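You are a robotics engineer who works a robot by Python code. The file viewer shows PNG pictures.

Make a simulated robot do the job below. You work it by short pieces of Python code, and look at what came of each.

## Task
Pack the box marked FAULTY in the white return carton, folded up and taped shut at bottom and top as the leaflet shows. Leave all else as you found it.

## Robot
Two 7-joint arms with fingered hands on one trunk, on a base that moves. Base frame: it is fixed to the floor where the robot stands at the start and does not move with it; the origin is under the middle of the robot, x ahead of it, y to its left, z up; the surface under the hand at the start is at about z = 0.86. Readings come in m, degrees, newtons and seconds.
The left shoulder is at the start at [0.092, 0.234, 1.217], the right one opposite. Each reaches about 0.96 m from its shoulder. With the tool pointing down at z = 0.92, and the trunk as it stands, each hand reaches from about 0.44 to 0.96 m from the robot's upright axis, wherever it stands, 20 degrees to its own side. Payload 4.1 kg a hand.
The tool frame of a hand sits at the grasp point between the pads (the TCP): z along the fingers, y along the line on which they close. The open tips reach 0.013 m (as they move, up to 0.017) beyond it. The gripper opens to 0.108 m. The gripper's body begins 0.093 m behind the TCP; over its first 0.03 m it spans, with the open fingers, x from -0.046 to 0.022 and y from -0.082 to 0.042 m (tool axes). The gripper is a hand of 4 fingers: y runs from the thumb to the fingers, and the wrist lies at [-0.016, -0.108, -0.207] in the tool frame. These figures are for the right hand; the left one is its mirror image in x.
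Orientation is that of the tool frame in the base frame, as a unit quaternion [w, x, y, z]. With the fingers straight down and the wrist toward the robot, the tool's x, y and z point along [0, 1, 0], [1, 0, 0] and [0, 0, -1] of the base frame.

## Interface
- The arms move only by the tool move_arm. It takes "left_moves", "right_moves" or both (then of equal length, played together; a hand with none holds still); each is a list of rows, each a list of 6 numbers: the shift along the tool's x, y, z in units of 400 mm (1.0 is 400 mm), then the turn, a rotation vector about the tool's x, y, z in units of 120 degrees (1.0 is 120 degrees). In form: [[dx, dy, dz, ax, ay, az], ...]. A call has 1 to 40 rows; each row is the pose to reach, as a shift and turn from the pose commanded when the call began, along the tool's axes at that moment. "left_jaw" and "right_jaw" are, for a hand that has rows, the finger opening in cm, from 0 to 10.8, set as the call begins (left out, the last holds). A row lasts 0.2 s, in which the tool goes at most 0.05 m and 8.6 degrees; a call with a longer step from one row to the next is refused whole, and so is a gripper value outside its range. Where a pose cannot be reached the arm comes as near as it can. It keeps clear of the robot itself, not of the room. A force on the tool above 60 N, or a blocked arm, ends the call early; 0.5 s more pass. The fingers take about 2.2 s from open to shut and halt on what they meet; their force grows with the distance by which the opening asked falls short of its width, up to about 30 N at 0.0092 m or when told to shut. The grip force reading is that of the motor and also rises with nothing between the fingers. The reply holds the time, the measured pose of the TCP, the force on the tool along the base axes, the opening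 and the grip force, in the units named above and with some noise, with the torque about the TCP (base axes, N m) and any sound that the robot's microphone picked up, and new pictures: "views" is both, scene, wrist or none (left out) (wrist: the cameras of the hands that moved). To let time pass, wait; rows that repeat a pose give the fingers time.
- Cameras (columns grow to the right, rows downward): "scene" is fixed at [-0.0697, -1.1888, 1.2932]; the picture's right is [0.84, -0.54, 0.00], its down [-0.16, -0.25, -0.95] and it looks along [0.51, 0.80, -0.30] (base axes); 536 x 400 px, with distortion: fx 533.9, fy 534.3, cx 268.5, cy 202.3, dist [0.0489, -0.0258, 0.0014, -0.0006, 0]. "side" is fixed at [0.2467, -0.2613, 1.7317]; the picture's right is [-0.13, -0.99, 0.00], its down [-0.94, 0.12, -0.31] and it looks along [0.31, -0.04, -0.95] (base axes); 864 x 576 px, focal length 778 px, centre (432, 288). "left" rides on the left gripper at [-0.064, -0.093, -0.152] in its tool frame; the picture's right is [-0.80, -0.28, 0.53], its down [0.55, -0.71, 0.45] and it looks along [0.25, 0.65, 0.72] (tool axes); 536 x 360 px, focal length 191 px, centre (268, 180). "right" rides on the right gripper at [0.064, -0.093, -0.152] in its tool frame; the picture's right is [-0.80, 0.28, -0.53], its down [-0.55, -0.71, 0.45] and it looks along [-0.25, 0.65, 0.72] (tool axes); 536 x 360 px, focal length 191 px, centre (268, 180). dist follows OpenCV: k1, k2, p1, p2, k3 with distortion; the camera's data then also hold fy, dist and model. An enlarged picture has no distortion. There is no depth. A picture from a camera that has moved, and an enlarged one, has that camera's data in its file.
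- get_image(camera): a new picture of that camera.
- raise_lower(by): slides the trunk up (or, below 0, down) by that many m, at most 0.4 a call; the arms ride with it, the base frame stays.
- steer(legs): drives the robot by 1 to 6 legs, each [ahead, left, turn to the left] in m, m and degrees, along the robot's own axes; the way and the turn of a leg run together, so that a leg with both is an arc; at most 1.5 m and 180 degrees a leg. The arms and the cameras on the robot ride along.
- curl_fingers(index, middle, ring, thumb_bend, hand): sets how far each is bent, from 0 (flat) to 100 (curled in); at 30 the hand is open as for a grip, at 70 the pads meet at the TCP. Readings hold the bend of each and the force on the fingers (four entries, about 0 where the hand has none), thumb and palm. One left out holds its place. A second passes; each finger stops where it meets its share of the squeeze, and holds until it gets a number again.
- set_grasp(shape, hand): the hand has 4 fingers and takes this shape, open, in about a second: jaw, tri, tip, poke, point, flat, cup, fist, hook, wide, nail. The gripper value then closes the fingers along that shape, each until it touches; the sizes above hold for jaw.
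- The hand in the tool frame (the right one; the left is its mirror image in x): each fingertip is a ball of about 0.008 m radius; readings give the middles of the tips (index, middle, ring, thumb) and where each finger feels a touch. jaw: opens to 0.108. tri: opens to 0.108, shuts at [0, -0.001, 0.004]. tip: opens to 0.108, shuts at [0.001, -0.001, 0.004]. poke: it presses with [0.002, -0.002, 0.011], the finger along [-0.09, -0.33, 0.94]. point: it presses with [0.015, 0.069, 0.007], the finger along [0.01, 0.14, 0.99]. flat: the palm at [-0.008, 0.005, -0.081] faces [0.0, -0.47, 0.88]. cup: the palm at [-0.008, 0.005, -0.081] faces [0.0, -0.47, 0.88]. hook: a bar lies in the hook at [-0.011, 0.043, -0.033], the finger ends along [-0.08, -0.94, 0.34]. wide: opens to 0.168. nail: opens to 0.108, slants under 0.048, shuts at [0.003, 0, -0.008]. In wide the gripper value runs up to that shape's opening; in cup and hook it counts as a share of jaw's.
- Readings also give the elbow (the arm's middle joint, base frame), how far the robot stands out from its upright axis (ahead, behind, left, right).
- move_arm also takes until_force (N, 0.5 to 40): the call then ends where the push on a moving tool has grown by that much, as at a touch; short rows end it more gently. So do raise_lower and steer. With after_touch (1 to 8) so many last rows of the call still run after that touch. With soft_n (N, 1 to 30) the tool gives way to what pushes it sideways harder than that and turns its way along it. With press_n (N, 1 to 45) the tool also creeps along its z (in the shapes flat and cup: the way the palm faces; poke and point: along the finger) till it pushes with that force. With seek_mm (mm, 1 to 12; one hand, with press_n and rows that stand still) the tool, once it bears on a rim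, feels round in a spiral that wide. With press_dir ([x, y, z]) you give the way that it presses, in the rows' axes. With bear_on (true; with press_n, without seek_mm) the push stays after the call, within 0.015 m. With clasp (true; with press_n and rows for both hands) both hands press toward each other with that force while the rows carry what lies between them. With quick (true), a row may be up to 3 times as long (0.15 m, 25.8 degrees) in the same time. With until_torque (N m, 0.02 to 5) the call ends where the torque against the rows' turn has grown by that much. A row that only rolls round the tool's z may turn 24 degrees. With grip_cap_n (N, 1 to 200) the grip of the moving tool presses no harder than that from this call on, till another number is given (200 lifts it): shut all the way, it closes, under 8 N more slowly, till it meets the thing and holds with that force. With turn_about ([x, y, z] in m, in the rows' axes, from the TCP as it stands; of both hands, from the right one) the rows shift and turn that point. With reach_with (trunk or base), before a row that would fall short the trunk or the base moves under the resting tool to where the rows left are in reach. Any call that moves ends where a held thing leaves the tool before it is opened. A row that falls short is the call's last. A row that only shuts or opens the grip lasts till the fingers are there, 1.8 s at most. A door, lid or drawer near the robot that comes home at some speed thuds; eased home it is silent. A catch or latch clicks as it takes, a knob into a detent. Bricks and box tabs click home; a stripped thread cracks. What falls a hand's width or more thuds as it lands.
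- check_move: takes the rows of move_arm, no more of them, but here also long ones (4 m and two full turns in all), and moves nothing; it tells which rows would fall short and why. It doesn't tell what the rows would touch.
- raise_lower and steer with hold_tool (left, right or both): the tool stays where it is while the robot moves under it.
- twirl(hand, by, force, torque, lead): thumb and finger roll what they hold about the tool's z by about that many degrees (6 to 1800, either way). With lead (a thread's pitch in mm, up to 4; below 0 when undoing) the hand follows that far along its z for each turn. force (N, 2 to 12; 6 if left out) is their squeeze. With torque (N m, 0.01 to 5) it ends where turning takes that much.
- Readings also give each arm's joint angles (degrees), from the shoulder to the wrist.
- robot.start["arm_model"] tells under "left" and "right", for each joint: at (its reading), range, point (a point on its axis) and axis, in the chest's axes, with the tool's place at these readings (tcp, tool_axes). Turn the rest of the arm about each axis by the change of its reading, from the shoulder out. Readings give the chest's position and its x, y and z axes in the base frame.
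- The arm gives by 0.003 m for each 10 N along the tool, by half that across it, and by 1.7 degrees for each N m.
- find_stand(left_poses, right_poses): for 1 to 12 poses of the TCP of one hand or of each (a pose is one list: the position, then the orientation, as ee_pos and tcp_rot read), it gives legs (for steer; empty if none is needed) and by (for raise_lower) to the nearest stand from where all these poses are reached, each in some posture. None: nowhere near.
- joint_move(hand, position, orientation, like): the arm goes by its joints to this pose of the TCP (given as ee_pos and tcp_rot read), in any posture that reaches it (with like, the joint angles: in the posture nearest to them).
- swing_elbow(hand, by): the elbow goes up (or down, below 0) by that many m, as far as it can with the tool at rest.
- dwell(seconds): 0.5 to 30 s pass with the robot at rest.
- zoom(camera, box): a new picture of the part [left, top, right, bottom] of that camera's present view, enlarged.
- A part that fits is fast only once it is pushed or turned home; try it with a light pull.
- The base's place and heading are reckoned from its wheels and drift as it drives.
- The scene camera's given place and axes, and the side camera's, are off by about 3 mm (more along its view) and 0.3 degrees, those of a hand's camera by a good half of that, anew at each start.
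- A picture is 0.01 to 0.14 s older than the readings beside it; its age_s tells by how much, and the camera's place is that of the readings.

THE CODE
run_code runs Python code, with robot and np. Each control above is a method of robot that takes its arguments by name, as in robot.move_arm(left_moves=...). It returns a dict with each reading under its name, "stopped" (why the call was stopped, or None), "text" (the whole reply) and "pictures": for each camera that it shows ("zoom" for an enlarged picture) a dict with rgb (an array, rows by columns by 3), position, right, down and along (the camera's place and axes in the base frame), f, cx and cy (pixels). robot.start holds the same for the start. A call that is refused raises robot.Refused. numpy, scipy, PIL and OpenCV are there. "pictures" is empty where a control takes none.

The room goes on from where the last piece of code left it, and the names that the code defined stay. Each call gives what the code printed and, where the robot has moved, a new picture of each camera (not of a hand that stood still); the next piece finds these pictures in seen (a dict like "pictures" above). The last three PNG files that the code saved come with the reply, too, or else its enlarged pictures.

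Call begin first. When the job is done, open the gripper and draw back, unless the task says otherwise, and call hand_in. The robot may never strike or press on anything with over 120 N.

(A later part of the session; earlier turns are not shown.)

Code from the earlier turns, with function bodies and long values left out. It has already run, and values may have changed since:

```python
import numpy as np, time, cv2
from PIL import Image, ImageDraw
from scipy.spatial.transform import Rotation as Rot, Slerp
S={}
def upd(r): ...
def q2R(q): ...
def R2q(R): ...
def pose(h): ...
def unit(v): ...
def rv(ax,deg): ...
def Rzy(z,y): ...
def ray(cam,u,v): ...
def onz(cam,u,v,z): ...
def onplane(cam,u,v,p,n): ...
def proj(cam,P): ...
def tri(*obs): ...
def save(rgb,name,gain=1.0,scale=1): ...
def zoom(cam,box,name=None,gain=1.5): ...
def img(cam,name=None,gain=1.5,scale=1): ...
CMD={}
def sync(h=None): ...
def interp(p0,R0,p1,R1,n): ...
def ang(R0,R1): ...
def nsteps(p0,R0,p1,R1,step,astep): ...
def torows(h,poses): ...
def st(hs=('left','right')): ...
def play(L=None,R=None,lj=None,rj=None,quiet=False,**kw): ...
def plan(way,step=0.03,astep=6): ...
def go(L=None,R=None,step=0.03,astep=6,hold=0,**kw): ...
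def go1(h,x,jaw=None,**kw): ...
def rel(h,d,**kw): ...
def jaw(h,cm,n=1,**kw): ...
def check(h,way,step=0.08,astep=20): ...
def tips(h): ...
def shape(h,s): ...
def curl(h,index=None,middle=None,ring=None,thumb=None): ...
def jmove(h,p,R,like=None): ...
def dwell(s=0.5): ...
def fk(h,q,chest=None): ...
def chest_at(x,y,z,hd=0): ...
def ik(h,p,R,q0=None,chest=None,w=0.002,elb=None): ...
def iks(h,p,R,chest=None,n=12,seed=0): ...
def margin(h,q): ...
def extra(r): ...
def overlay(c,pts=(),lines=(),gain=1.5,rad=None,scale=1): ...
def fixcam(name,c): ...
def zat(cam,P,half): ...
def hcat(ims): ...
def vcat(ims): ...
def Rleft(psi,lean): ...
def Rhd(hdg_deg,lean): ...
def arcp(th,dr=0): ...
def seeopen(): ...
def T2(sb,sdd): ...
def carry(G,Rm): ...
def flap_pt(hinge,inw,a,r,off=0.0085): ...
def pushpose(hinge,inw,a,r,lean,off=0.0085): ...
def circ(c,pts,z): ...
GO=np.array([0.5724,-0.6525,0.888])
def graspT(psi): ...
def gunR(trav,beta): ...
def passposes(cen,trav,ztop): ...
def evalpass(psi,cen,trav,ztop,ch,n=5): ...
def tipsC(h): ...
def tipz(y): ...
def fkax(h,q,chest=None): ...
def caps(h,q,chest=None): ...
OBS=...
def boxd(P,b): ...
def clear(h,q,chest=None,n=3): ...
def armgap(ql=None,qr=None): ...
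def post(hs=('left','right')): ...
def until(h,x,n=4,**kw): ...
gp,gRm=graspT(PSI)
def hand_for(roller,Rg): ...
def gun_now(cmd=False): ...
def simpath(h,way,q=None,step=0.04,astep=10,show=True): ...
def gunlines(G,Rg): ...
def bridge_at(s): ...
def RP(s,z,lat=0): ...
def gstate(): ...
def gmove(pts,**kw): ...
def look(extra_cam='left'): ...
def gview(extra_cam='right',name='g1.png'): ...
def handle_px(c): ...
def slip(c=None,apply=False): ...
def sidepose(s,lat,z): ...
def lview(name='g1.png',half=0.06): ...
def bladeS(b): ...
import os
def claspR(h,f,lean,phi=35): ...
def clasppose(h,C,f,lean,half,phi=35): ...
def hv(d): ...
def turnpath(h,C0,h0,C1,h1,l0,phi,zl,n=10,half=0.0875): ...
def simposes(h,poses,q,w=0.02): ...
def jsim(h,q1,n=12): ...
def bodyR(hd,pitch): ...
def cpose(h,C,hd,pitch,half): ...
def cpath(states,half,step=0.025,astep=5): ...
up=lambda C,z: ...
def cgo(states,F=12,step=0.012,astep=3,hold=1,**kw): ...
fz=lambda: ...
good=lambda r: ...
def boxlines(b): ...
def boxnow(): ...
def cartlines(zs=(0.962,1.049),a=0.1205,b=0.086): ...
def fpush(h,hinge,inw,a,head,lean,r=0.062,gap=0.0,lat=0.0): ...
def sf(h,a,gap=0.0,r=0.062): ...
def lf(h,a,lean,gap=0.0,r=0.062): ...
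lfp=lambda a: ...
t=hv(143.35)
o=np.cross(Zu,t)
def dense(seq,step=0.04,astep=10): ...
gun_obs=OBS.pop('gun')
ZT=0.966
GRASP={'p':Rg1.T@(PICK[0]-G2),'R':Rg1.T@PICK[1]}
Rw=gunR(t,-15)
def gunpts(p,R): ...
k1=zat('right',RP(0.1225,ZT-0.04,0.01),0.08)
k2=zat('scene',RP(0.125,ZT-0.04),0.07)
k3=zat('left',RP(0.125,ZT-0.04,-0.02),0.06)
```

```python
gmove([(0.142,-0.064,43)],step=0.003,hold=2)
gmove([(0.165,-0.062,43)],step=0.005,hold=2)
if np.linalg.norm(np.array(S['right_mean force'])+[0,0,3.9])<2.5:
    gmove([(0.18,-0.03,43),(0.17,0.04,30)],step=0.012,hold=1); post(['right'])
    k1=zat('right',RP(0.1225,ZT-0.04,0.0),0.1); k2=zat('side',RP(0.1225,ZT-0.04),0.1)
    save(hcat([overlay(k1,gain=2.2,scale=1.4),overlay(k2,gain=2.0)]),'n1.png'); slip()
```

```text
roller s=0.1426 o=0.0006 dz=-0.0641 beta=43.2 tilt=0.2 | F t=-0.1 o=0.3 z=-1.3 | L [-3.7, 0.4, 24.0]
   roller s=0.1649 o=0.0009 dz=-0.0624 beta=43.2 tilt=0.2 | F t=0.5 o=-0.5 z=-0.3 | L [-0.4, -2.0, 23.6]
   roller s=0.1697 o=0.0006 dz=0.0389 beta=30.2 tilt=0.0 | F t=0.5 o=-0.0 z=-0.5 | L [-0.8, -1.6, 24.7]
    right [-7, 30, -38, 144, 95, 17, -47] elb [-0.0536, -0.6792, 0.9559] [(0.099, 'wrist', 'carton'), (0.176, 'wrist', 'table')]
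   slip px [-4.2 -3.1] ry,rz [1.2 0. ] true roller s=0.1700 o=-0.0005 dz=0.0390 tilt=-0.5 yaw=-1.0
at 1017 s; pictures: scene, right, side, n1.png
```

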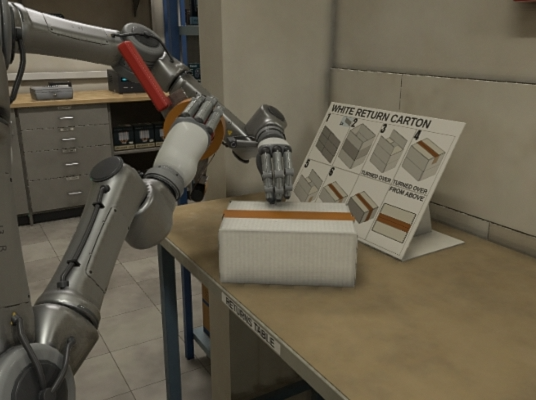

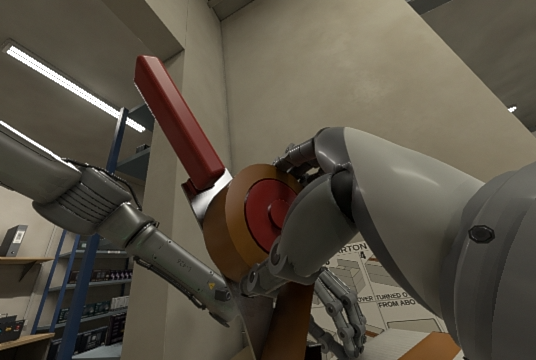

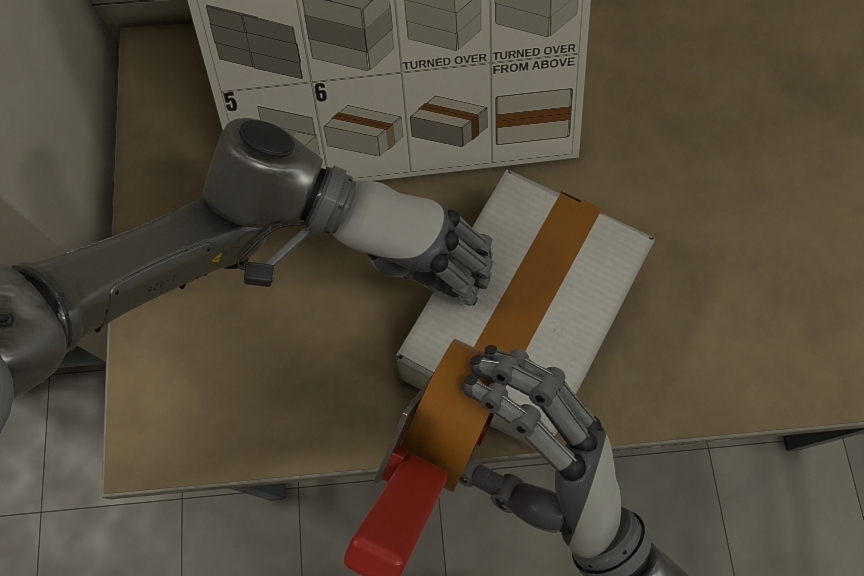

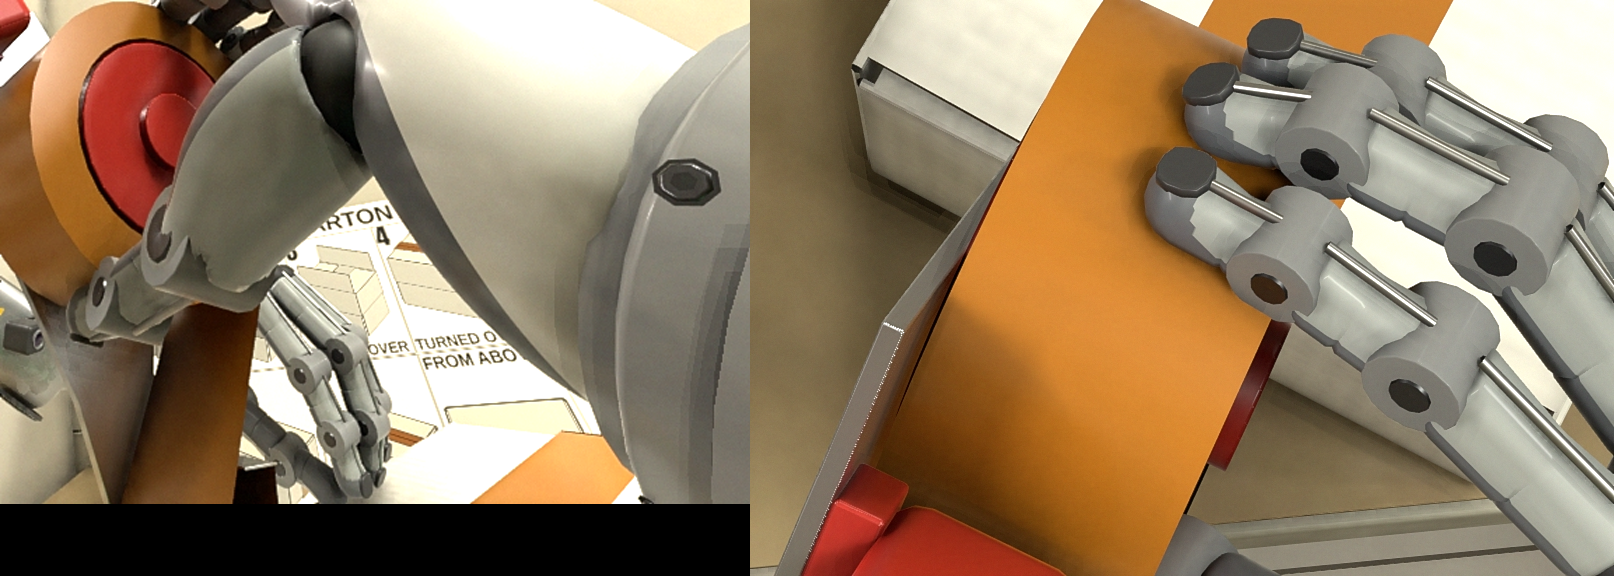

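```python
gmove([(0.07,0.08,12,0.03),(-0.06,0.13,-5,0.12)],step=0.02,astep=4); post(['right'])
sync('left'); p,R=pose('left')
until('left',(p+[0,0,0.04]-o*0.01,None),step=0.008); sync('left')
go(L=([0.42,-0.16,1.12],Rhd(-85,15))); post(['left'])
k1=zat('side',RP(0.0,ZT-0.02),0.21); k2=zat('side',RP(0.1225,ZT-0.04),0.09)
save(overlay(k1,gain=1.8,scale=1.3),'n1.png'); save(overlay(k2,gain=2.0,scale=1.3),'n2.png')
```

```text
roller s=-0.0602 o=0.1186 dz=0.1292 beta=-5.0 tilt=-0.1 | F t=-0.1 o=0.1 z=-0.7 | L [-2.7, -1.5, 25.1]
    right [3, 68, -8, 129, 145, 21, -10] elb [0.0194, -0.8583, 1.152] [(0.227, 'wrist', 'table'), (0.231, 'wrist', 'carton')]
 L p=[ 0.4996 -0.3094  1.0094] err_mm=[  0.3   1.  -11.3] aerr=0.3 F=[0.0, 0.6, -0.1] T=[-0.01, -0.01, -0.04] open=0.004 ff=[0.1, 0.0, 0.0, 0.0, 0.0, 0.0]
 L p=[ 0.4183 -0.1604  1.1211] err_mm=[-1.7 -0.4  1.1] aerr=0.4 F=[1.0, -0.9, 1.4] T=[-0.01, 0.02, 0.02] open=0.0037 ff=[0.1, 0.0, 0.0, 0.1, 0.1, 0.0]
    left [103, 72, -124, 119, 0, 22, 78] elb [0.2321, 0.2363, 1.4474] [(0.152, 'wrist', 'pillar'), (0.161, 'fore', 'pillar')]
at 1025 s; pictures: scene, right, left, side, n1.png, n2.png
```

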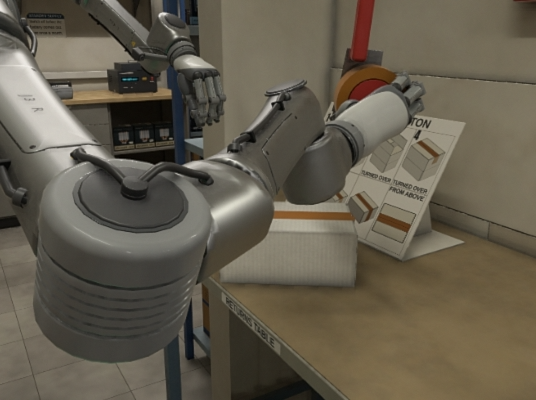

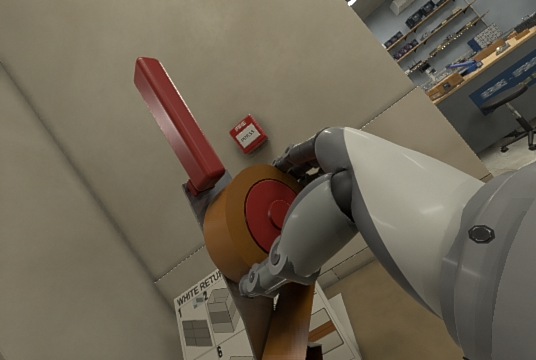

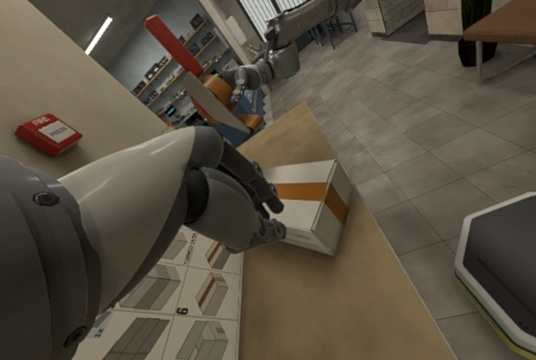

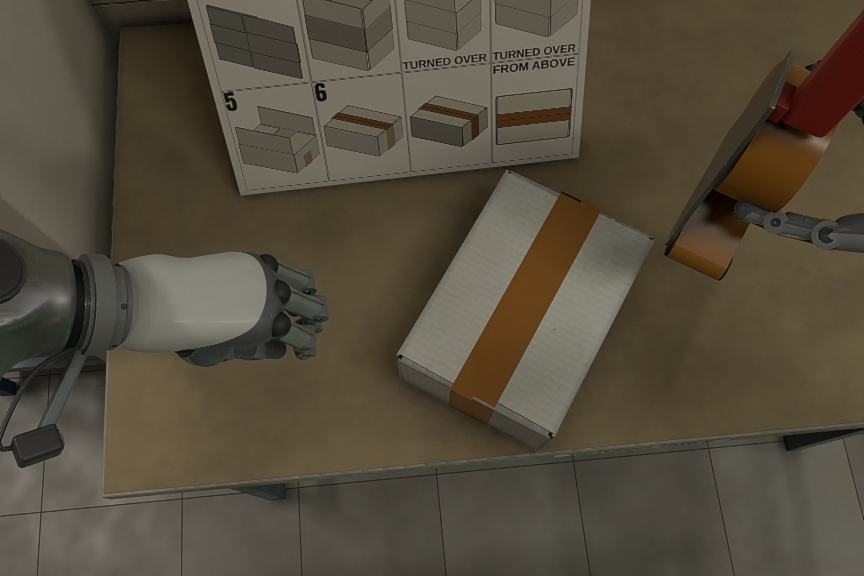

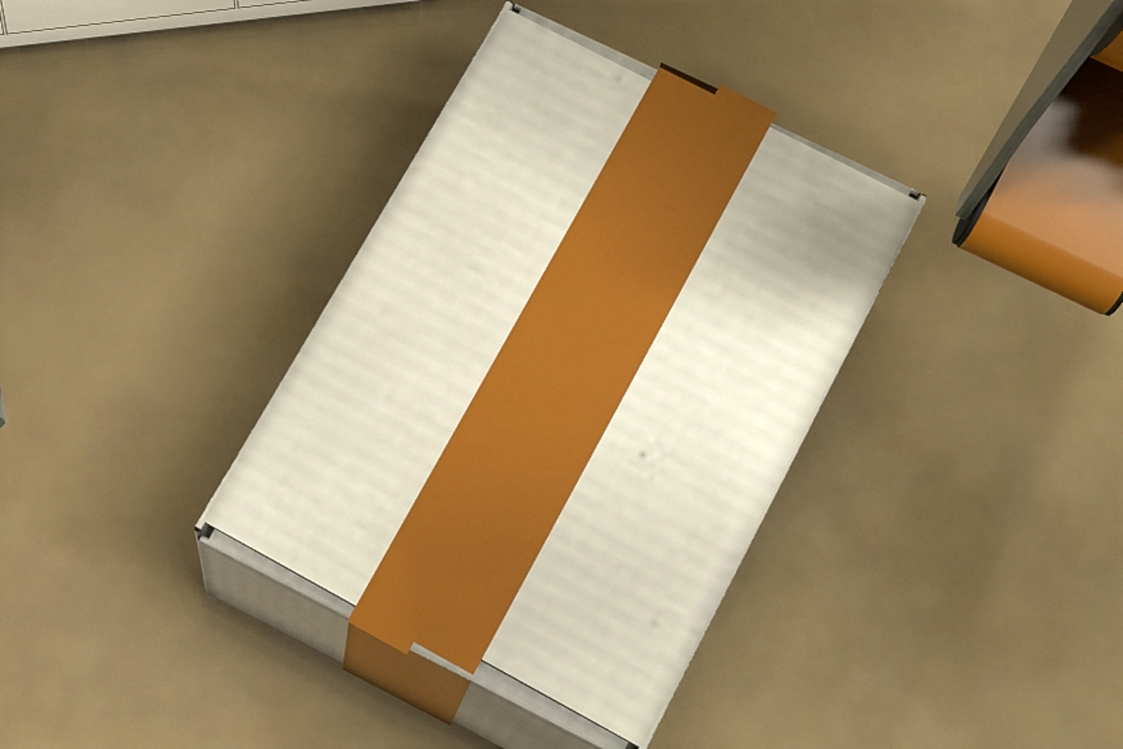

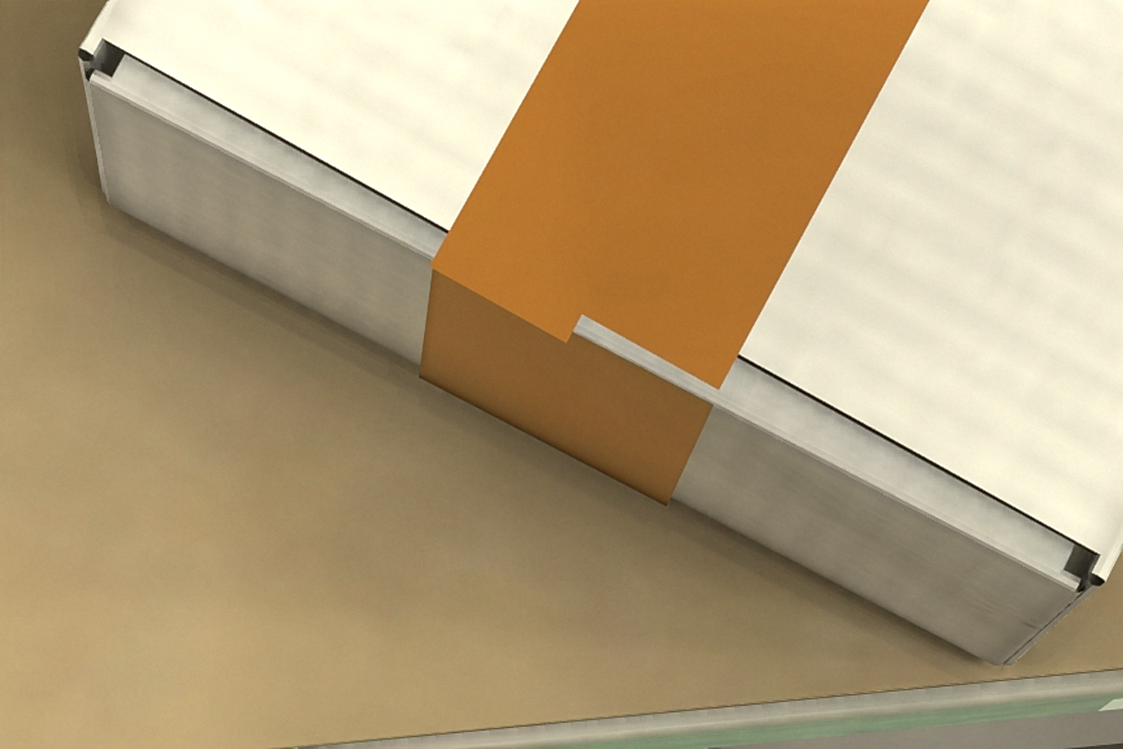

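```python
slip(apply=True)
pf,Rf=hand_for(GO,np.eye(3)); print(pf,ang(Rf,gRm))
way=[([0.56,-0.70,1.22],Rw@GRASP['R']),([0.60,-0.75,1.16],Rf)]
check('right',way+[(pf+[0,0,0.03],Rf)],step=0.04,astep=8)
r=go(R=way[0],quiet=True); post(['right'])
o_=plan({'right':[way[1]]},0.03,6)['right']
for i in range(0,len(o_),5):
    r=play(R=o_[i:i+5],quiet=True); post(['right'])
    if r['stopped']: break
```

```text
slip px [ 4.4 -3.9] ry,rz [1.2 0. ] true roller s=-0.0592 o=0.1181 dz=0.1294 tilt=-1.0 yaw=-0.3
[ 0.6807 -0.7123  0.8955] 1.1752474380869171
right hand would fall short: row 9, 10, 11, 12, 13, 14, 15, 16, 17, 18, 19, 20, 21, 22, 23, 24 (row 9: joint 3, 5 at its end (1 is at the shoulder); short by 0.005 m and 7.0 degrees; another posture of the arm reaches the last pose; with reach_with the robot looks for a place from which the rows are in reach)
right fingertips at the last pose, as now bent (base frame): [[0.717, -0.757, 0.922], [0.701, -0.767, 0.921], [0.685, -0.774, 0.924], [0.646, -0.667, 0.924]]
    right [4, 78, -3, 111, 142, 6, 13] elb [0.0196, -0.8792, 1.2164] [(0.271, 'wrist', 'table'), (0.316, 'wrist', 'carton')]
    right [124, 96, -142, 113, 164, 20, 15] elb [0.0856, -0.8424, 1.4698] [(0.348, 'wrist', 'table'), (0.353, 'wrist', 'carton')]
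  !! right hand out of reach, approached as far as the arm can: row 1 (row 1: joint 3, 5 at its end (1 is at the shoulder); short by 0.003 m and 4.0 degrees)
    right [128, 93, -148, 113, 165, 20, 16] elb [0.0943, -0.8341, 1.4838] [(0.353, 'wrist', 'table'), (0.354, 'wrist', 'carton')]
at 1030 s; pictures: scene, right, side
```

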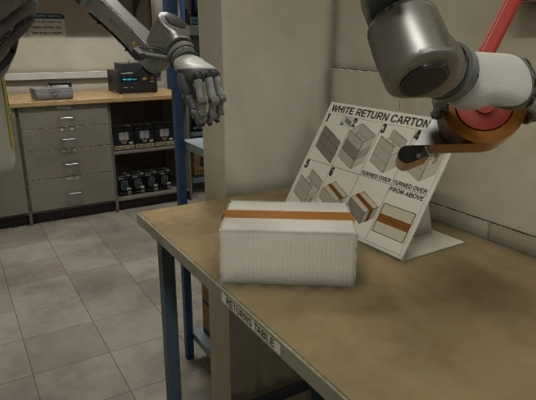

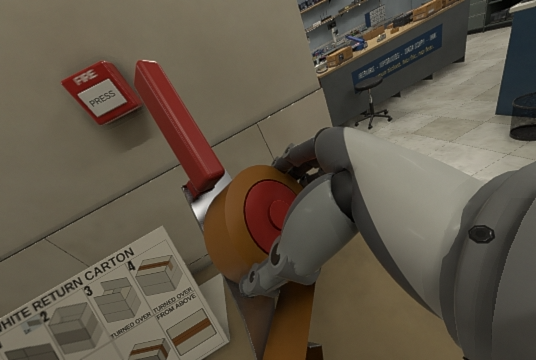

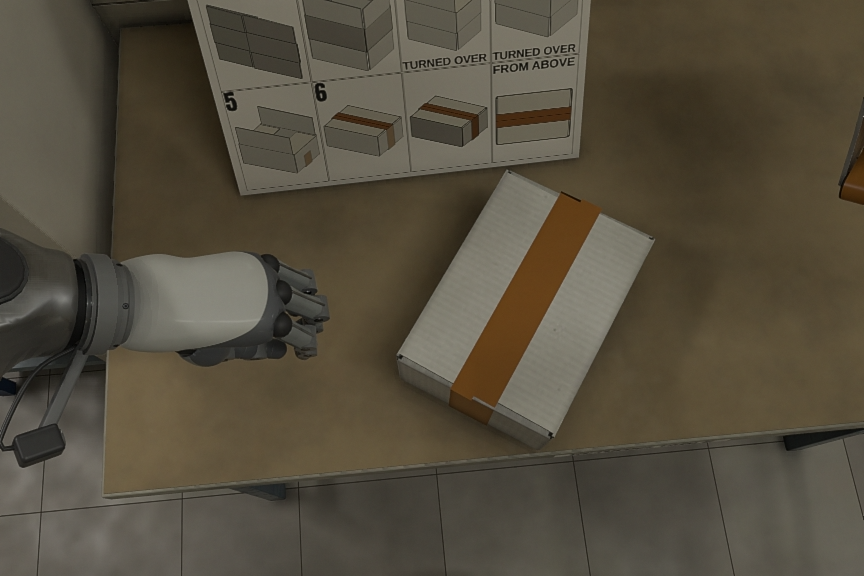

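```python
sync('right')
r=go(R=([0.56,-0.70,1.16],Rw@GRASP['R']),quiet=True); post(['right'])
for i in range(3):
    d=1.06-S['right_elbow'][2]
    if abs(d)<0.015: break
    r=upd(robot.swing_elbow(hand='right',by=float(np.clip(d,-0.2,0.2)))); extra(r); post(['right'])
way=[([0.60,-0.75,1.13],Rf),(pf+[0,0,0.03],Rf)]
r=check('right',way,step=0.04,astep=8)
```

```text
right [79, 90, -120, 112, 108, 58, 62] elb [0.1281, -0.8537, 1.3842] [(0.208, 'wrist', 'table'), (0.231, 'fore', 'table')]
    right [4, 74, -14, 111, 108, 13, 40] elb [0.0175, -0.8715, 1.1845] [(0.209, 'wrist', 'table'), (0.254, 'fore', 'table')]
  !! right hand out of reach, approached as far as the arm can: row 1
    right [2, 68, -4, 110, 122, 4, 23] elb [0.0131, -0.8588, 1.1541] [(0.209, 'wrist', 'table'), (0.263, 'fore', 'table')]
  !! right hand out of reach, approached as far as the arm can: row 1
    right [2, 68, -4, 110, 122, 4, 23] elb [0.0131, -0.8588, 1.1541] [(0.209, 'wrist', 'table'), (0.263, 'fore', 'table')]
right hand would fall short: row 6, 7, 8, 9, 10, 11, 12, 13, 14, 15, 16, 17, 18, 19 (row 6: joint 3, 5 at its end (1 is at the shoulder); short by 0.004 m and 9.0 degrees; another posture of the arm reaches the last pose; with reach_with the robot looks for a place from which the rows are in reach)
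right fingertips at the last pose, as now bent (base frame): [[0.718, -0.754, 0.922], [0.702, -0.765, 0.922], [0.687, -0.772, 0.925], [0.647, -0.665, 0.925]]
at 1036 s; pictures: scene, right, side
```

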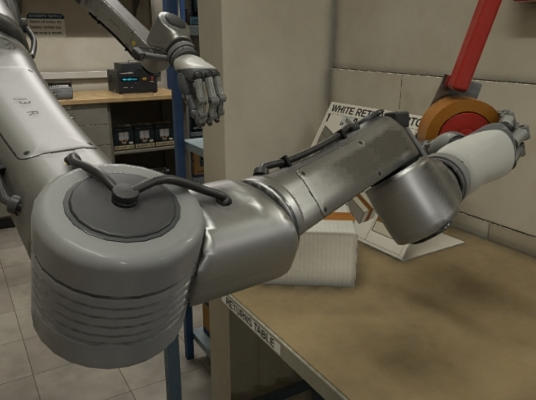

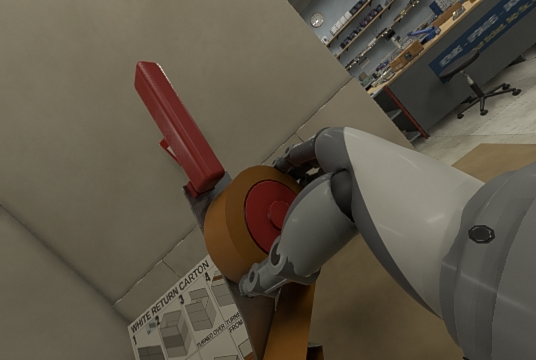

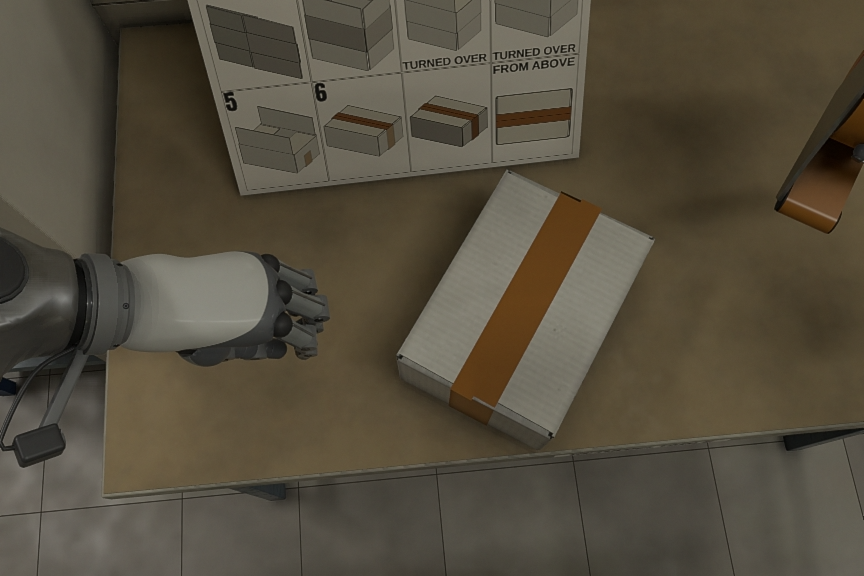

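```python
sync('right'); q0=np.array(S['right_joint angles'])
qe,e,a,pts=ik('right',np.array([0.60,-0.75,1.13]),Rf,[55,68,-50,100,50,-95,97],w=0.01); print(np.round(qe),e)
p0,R0,_=fk('right',q0); pm0,Rm0=CMD['right']; dR=R0.T@Rm0; dp=pm0-p0
qmid=q0.copy(); qmid[5]=-18; qmid[4]-=8; qmid[6]+=8
Qs=[q0+(qmid-q0)*u for u in np.linspace(0,1,7)[1:]]+[qmid+(qe-qmid)*u for u in np.linspace(0,1,25)[1:]]
rows=[]; worst={}
for i,q in enumerate(Qs):
    p,R,_=fk('right',q); k=1-i/(len(Qs)-1); rows.append((p+dp*k,R@Rot.from_rotvec(Rot.from_matrix(dR).as_rotvec()*k).as_matrix()))
    P,G,Rg=gunpts(*rows[-1])
    for kk,b in OBS.items(): worst[kk]=min(worst.get(kk,9),round(float(boxd(P,b).min()),3))
print(worst,min(clear('right',q,n=1)[0] for q in Qs),max(ang(a[1],b[1]) for a,b in zip(rows[:-1],rows[1:])),max(np.linalg.norm(a[0]-b[0]) for a,b in zip(rows[:-1],rows[1:])))
r=robot.check_move(right_moves=torows('right',rows)); print(r['text'])
```

```text
[ 69.  72. -68.  97.  56. -92. 100.] 3.0541493606393147e-06
{'table': 0.108, 'pillar': 0.568, 'leaflet': 0.04, 'carton': 0.056, 'wall': 0.165, 'alarm': 0.322} (0.21, 'wrist', 'table') 5.958583017880827 0.025055304950847887
every row is in reach
right fingertips at the last pose, as now bent (base frame): [[0.638, -0.794, 1.125], [0.622, -0.804, 1.125], [0.606, -0.811, 1.128], [0.566, -0.704, 1.128]]
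at 1036 s; pictures: scene, side
```

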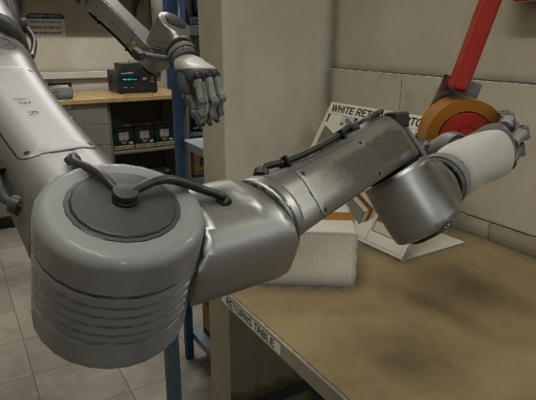

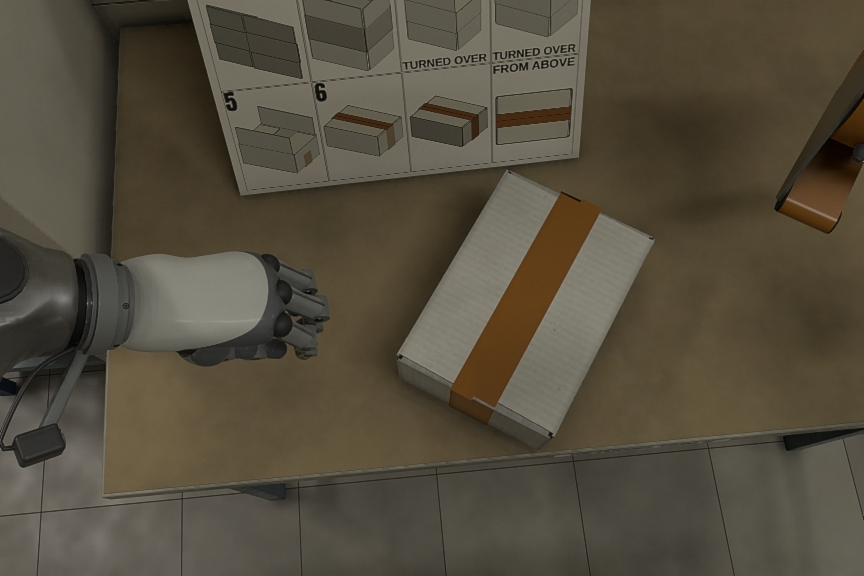

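```python
rows2=[]; worst={}
for i,(p,R) in enumerate(rows):
    u=np.clip((i-3)/(len(rows)-4),0,1); b=np.sin(np.pi*u)**0.8 if 0<u<1 else 0
    rows2.append((p+b*np.array([0,-0.06,0.05]),R)); P,G,Rg=gunpts(*rows2[-1])
    for kk,bb in OBS.items(): worst[kk]=min(worst.get(kk,9),round(float(boxd(P,bb).min()),3))
print(worst)
r=robot.check_move(right_moves=torows('right',rows2)); print(r['text'].split('\n')[0])
if 'every row is in reach' in r['text'] and worst['leaflet']>0.06:
    for i in range(0,len(rows2),10):
        r=play(R=rows2[i:i+10],quiet=True); post(['right'])
        if r['stopped']: break
    st(['right']); slip(apply=True)
```

```text
{'table': 0.157, 'pillar': 0.628, 'leaflet': 0.083, 'carton': 0.113, 'wall': 0.165, 'alarm': 0.303}
every row is in reach
    right [15, 76, -14, 103, 120, -33, 33] elb [0.0597, -0.8721, 1.2116] [(0.258, 'wrist', 'table'), (0.297, 'wrist', 'carton')]
    right [45, 77, -41, 98, 90, -63, 64] elb [0.1488, -0.8505, 1.273] [(0.303, 'wrist', 'carton'), (0.308, 'cam', 'carton')]
    right [63, 70, -58, 97, 52, -97, 97] elb [0.2254, -0.8097, 1.2983] [(0.249, 'cam', 'leaflet'), (0.288, 'j6', 'carton')]
 R p=[ 0.6009 -0.751   1.131 ] err_mm=[ 0.9 -1.   1. ] aerr=0.1 F=[0.6, -0.4, -3.6] T=[-0.03, 0.04, -0.02] open=0.0955 ff=[22.7, 20.4, 3.6, 0.0, 45.7, 0.1]
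   slip px [1.9 0.1] ry,rz [-0.1  0. ] true roller s=-0.1918 o=0.2353 dz=0.1585 tilt=88.8 yaw=-0.4
at 1044 s; pictures: scene, right, side
```

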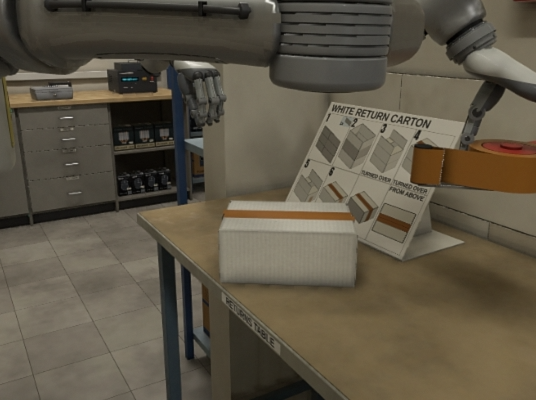

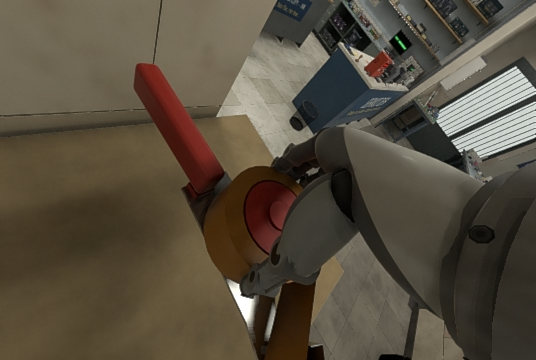

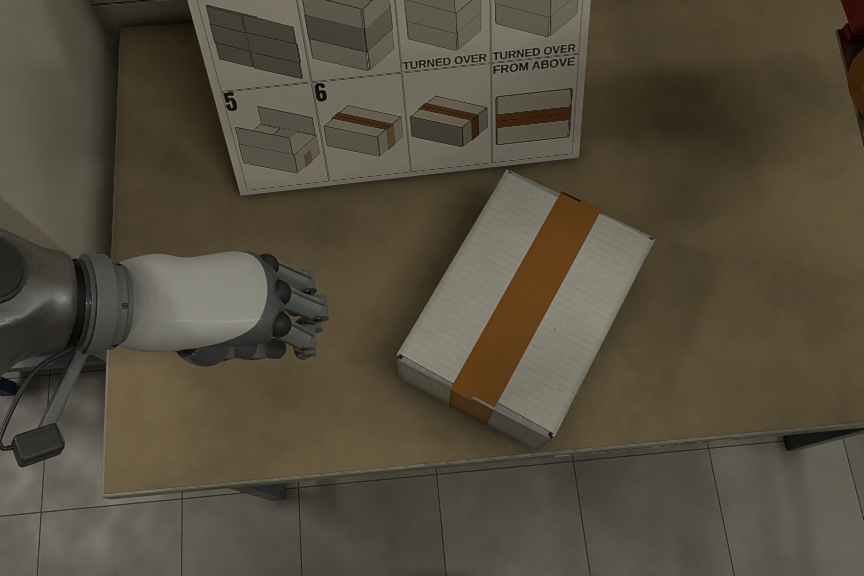

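```python
pf,Rf=hand_for(GO,np.eye(3)); print(pf)
go(R=(pf+[0,0,0.10],Rf),quiet=True); post(['right'])
go(R=(pf+[0,0,0.015],Rf),step=0.015,hold=1); post(['right']); slip()
r=go(R=(pf-[0,0,0.008],Rf),step=0.0015,until_force=5); dwell(0.5); print(S['right_mean force'])
for i in range(3):
    if S['right_mean force'][2]>-0.5: break
    r=rel('right',[0,0,-0.0012],hold=3); print(S['right_mean force'])
st(['right'])
```

```text
[ 0.6808 -0.7122  0.8957]
    right [61, 53, -65, 75, 43, -84, 98] elb [0.2842, -0.7368, 1.2279] [(0.117, 'cam', 'leaflet'), (0.152, 'j6', 'carton')]
 R p=[ 0.681  -0.7115  0.9098] err_mm=[ 0.2  0.7 -0.9] aerr=0.3 F=[0.4, 0.1, -4.3] T=[-0.01, 0.05, 0.01] open=0.0955 ff=[22.8, 20.5, 3.6, 0.0, 45.8, 0.0]
    right [57, 48, -68, 67, 39, -76, 101] elb [0.2878, -0.7167, 1.1837] [(0.073, 'j6', 'carton'), (0.087, 'fore', 'carton')]
   slip px [-0.3  2.3] ry,rz [-0.8  0. ] true roller s=-0.2325 o=0.1559 dz=-0.0635 tilt=89.1 yaw=-0.1
  !! stopped in row 10 (right hand): the force on the tool changed by as much as was asked; the commanded pose now lies on the row's line, as far along as the tool got
 R p=[ 0.6822 -0.7105  0.9009] err_mm=[0. 0. 0.] aerr=0.0 F=[0.2, 0.7, -3.1] T=[-0.02, 0.08, -0.03] open=0.0955 ff=[22.7, 20.3, 3.6, 0.0, 46.1, 0.0]
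[-0.47, 0.78, -3.45]
 R p=[ 0.6821 -0.7105  0.9007] err_mm=[-0.1  0.   1. ] aerr=0.3 F=[2.8, -0.8, 0.2] T=[-0.09, 0.08, 0.07] open=0.0955 ff=[23.5, 20.7, 3.5, 0.0, 44.9, 0.0]
[2.38, 0.53, -0.15]
 R p=[ 0.6821 -0.7105  0.9007] err_mm=[-0.1  0.   1. ] aerr=0.3 F=[2.8, -0.8, 0.2] T=[-0.09, 0.08, 0.07] open=0.0955 ff=[23.5, 20.7, 3.5, 0.0, 44.9, 0.0]
at 1052 s; pictures: scene, right, side
```

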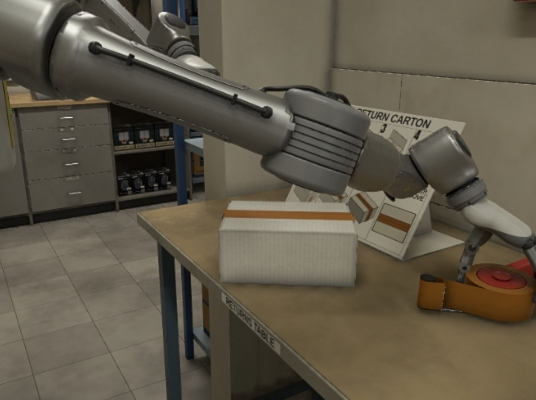

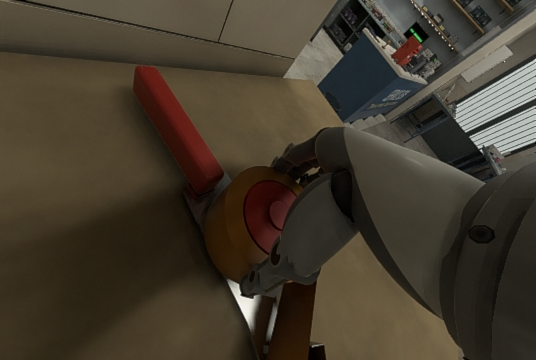

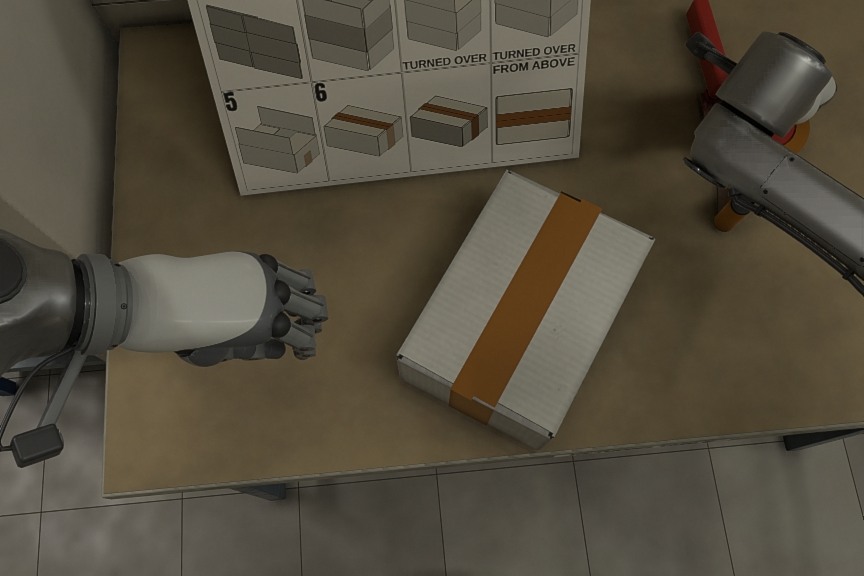

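```python
jaw('right',13.5,n=4)
r=go(R=(CMD['right'][0]+[0,0,0.06],None),step=0.008,hold=1)
go(R=([0.62,-0.78,1.10],Rhd(20,0)),quiet=True); post(['right'])
k1=zat('side',GO+[0.12,-0.04,0.02],0.2)
save(overlay(k1,lines=gunlines(GO,np.eye(3)),gain=1.8,scale=1.2),'n1.png')
```

```text
R p=[ 0.6819 -0.711   0.9008] err_mm=[-0.3 -0.5  1.1] aerr=0.4 F=[-0.6, -1.1, 0.4] T=[-0.02, -0.01, 0.04] open=0.1342 ff=[0.0, 0.1, 0.0, 0.0, 0.1, 0.0]
 R p=[ 0.6819 -0.7141  0.9594] err_mm=[-0.3 -3.6 -0.3] aerr=0.4 F=[-0.2, -0.9, -0.6] T=[-0.01, -0.03, 0.0] open=0.1342 ff=[0.0, 0.1, 0.1, 0.0, 0.1, 0.1]
    right [59, 79, -57, 83, 95, -51, -5] elb [0.171, -0.8413, 1.3176] [(0.336, 'cam', 'carton'), (0.356, 'wrist', 'wall')]
at 1060 s; pictures: scene, right, side, n1.png
```

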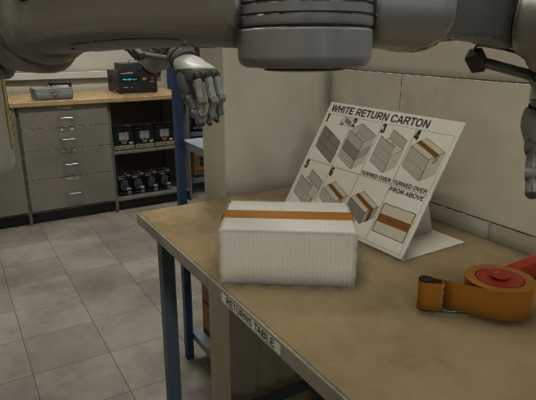

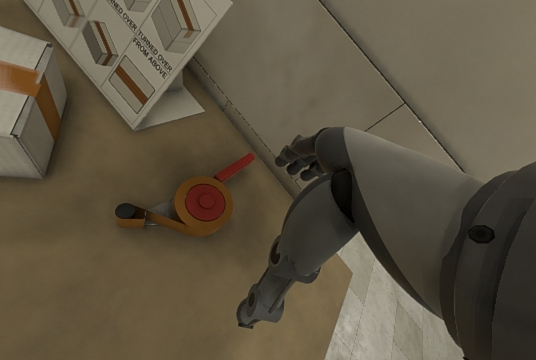

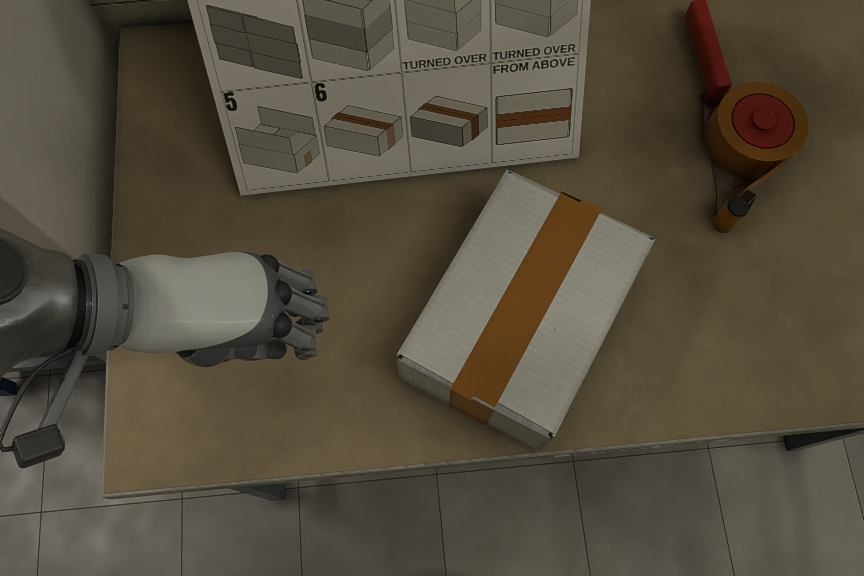

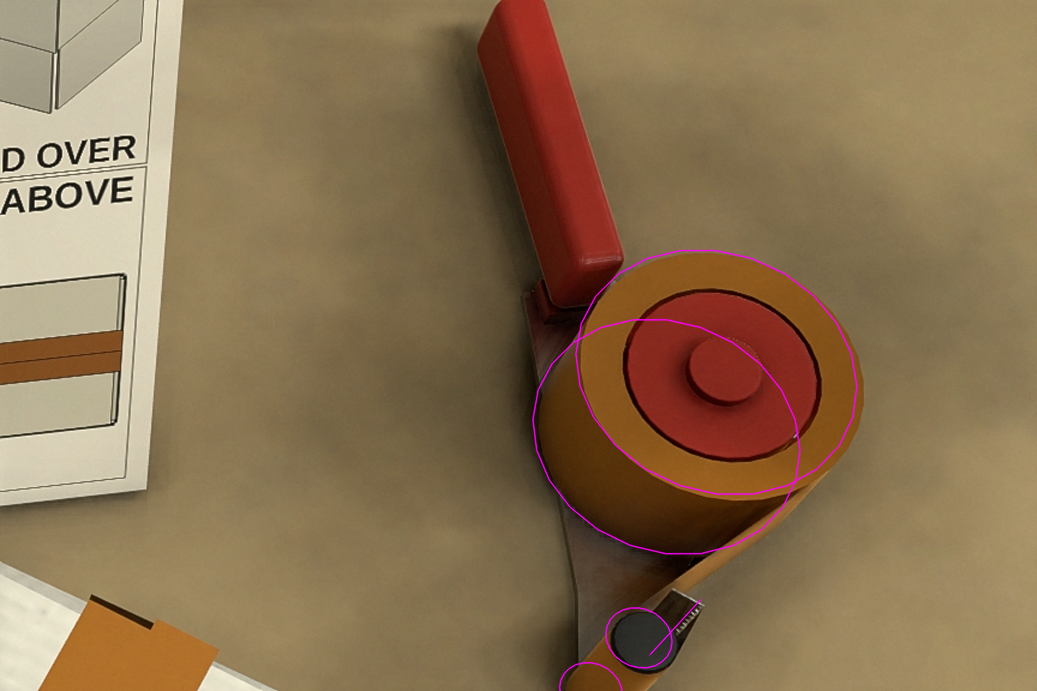

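```python
OBS['gun']=gun_obs
shape('right','jaw'); sync()
wr=(np.array([0.66,-0.68,1.04]),Rhd(70,0)); wl=(np.array([0.36,-0.17,1.03]),Rhd(-50,35))
r=check('right',[wr]); ok1='every row' in r['text']; r=check('left',[wl]); ok2='every row' in r['text']
if ok1: go(R=wr,hold=1); post(['right'])
if ok2: go(L=wl,hold=1); post(['left'])
k1=zat('right',RP(-0.1225,ZT-0.05),0.12); k2=zat('left',RP(0.1225,ZT-0.05),0.13)
save(overlay(k1,gain=2.2,scale=1.8),'n1.png'); save(overlay(k2,gain=2.0,scale=1.8),'n2.png')
```

```text
every row is in reach
right fingertips at the last pose, as now bent (base frame): [[0.674, -0.618, 1.036], [0.691, -0.625, 1.035], [0.707, -0.63, 1.039], [0.647, -0.74, 1.037]]
every row is in reach
left fingertips at the last pose, as now bent (base frame): [[0.362, -0.184, 1.033], [0.376, -0.173, 1.032], [0.388, -0.159, 1.036], [0.356, -0.165, 1.02]]
 R p=[ 0.6611 -0.6796  1.0387] err_mm=[ 1.1  0.4 -1.3] aerr=0.4 F=[0.8, 0.2, 0.4] T=[-0.01, 0.04, -0.02] open=0.1038 ff=[0.0, 0.1, 0.1, 0.0, 0.1, 0.0]
    right [66, 54, -50, 50, 110, -78, -66] elb [0.2952, -0.7368, 1.2712] [(0.248, 'wrist', 'gun'), (0.251, 'cam', 'gun')]
 L p=[ 0.3613 -0.171   1.0295] err_mm=[ 1.3 -1.  -0.5] aerr=0.2 F=[0.7, -0.1, 0.0] T=[0.02, 0.05, 0.0] open=0.0037 ff=[0.0, 0.0, 0.0, 0.0, 0.1, 0.0]
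    left [26, 68, -66, 137, -24, -25, 77] elb [0.1049, 0.3073, 1.162] [(0.197, 'j6', 'table'), (0.206, 'fore', 'table')]
at 1067 s; pictures: scene, right, left, side, n1.png, n2.png
```

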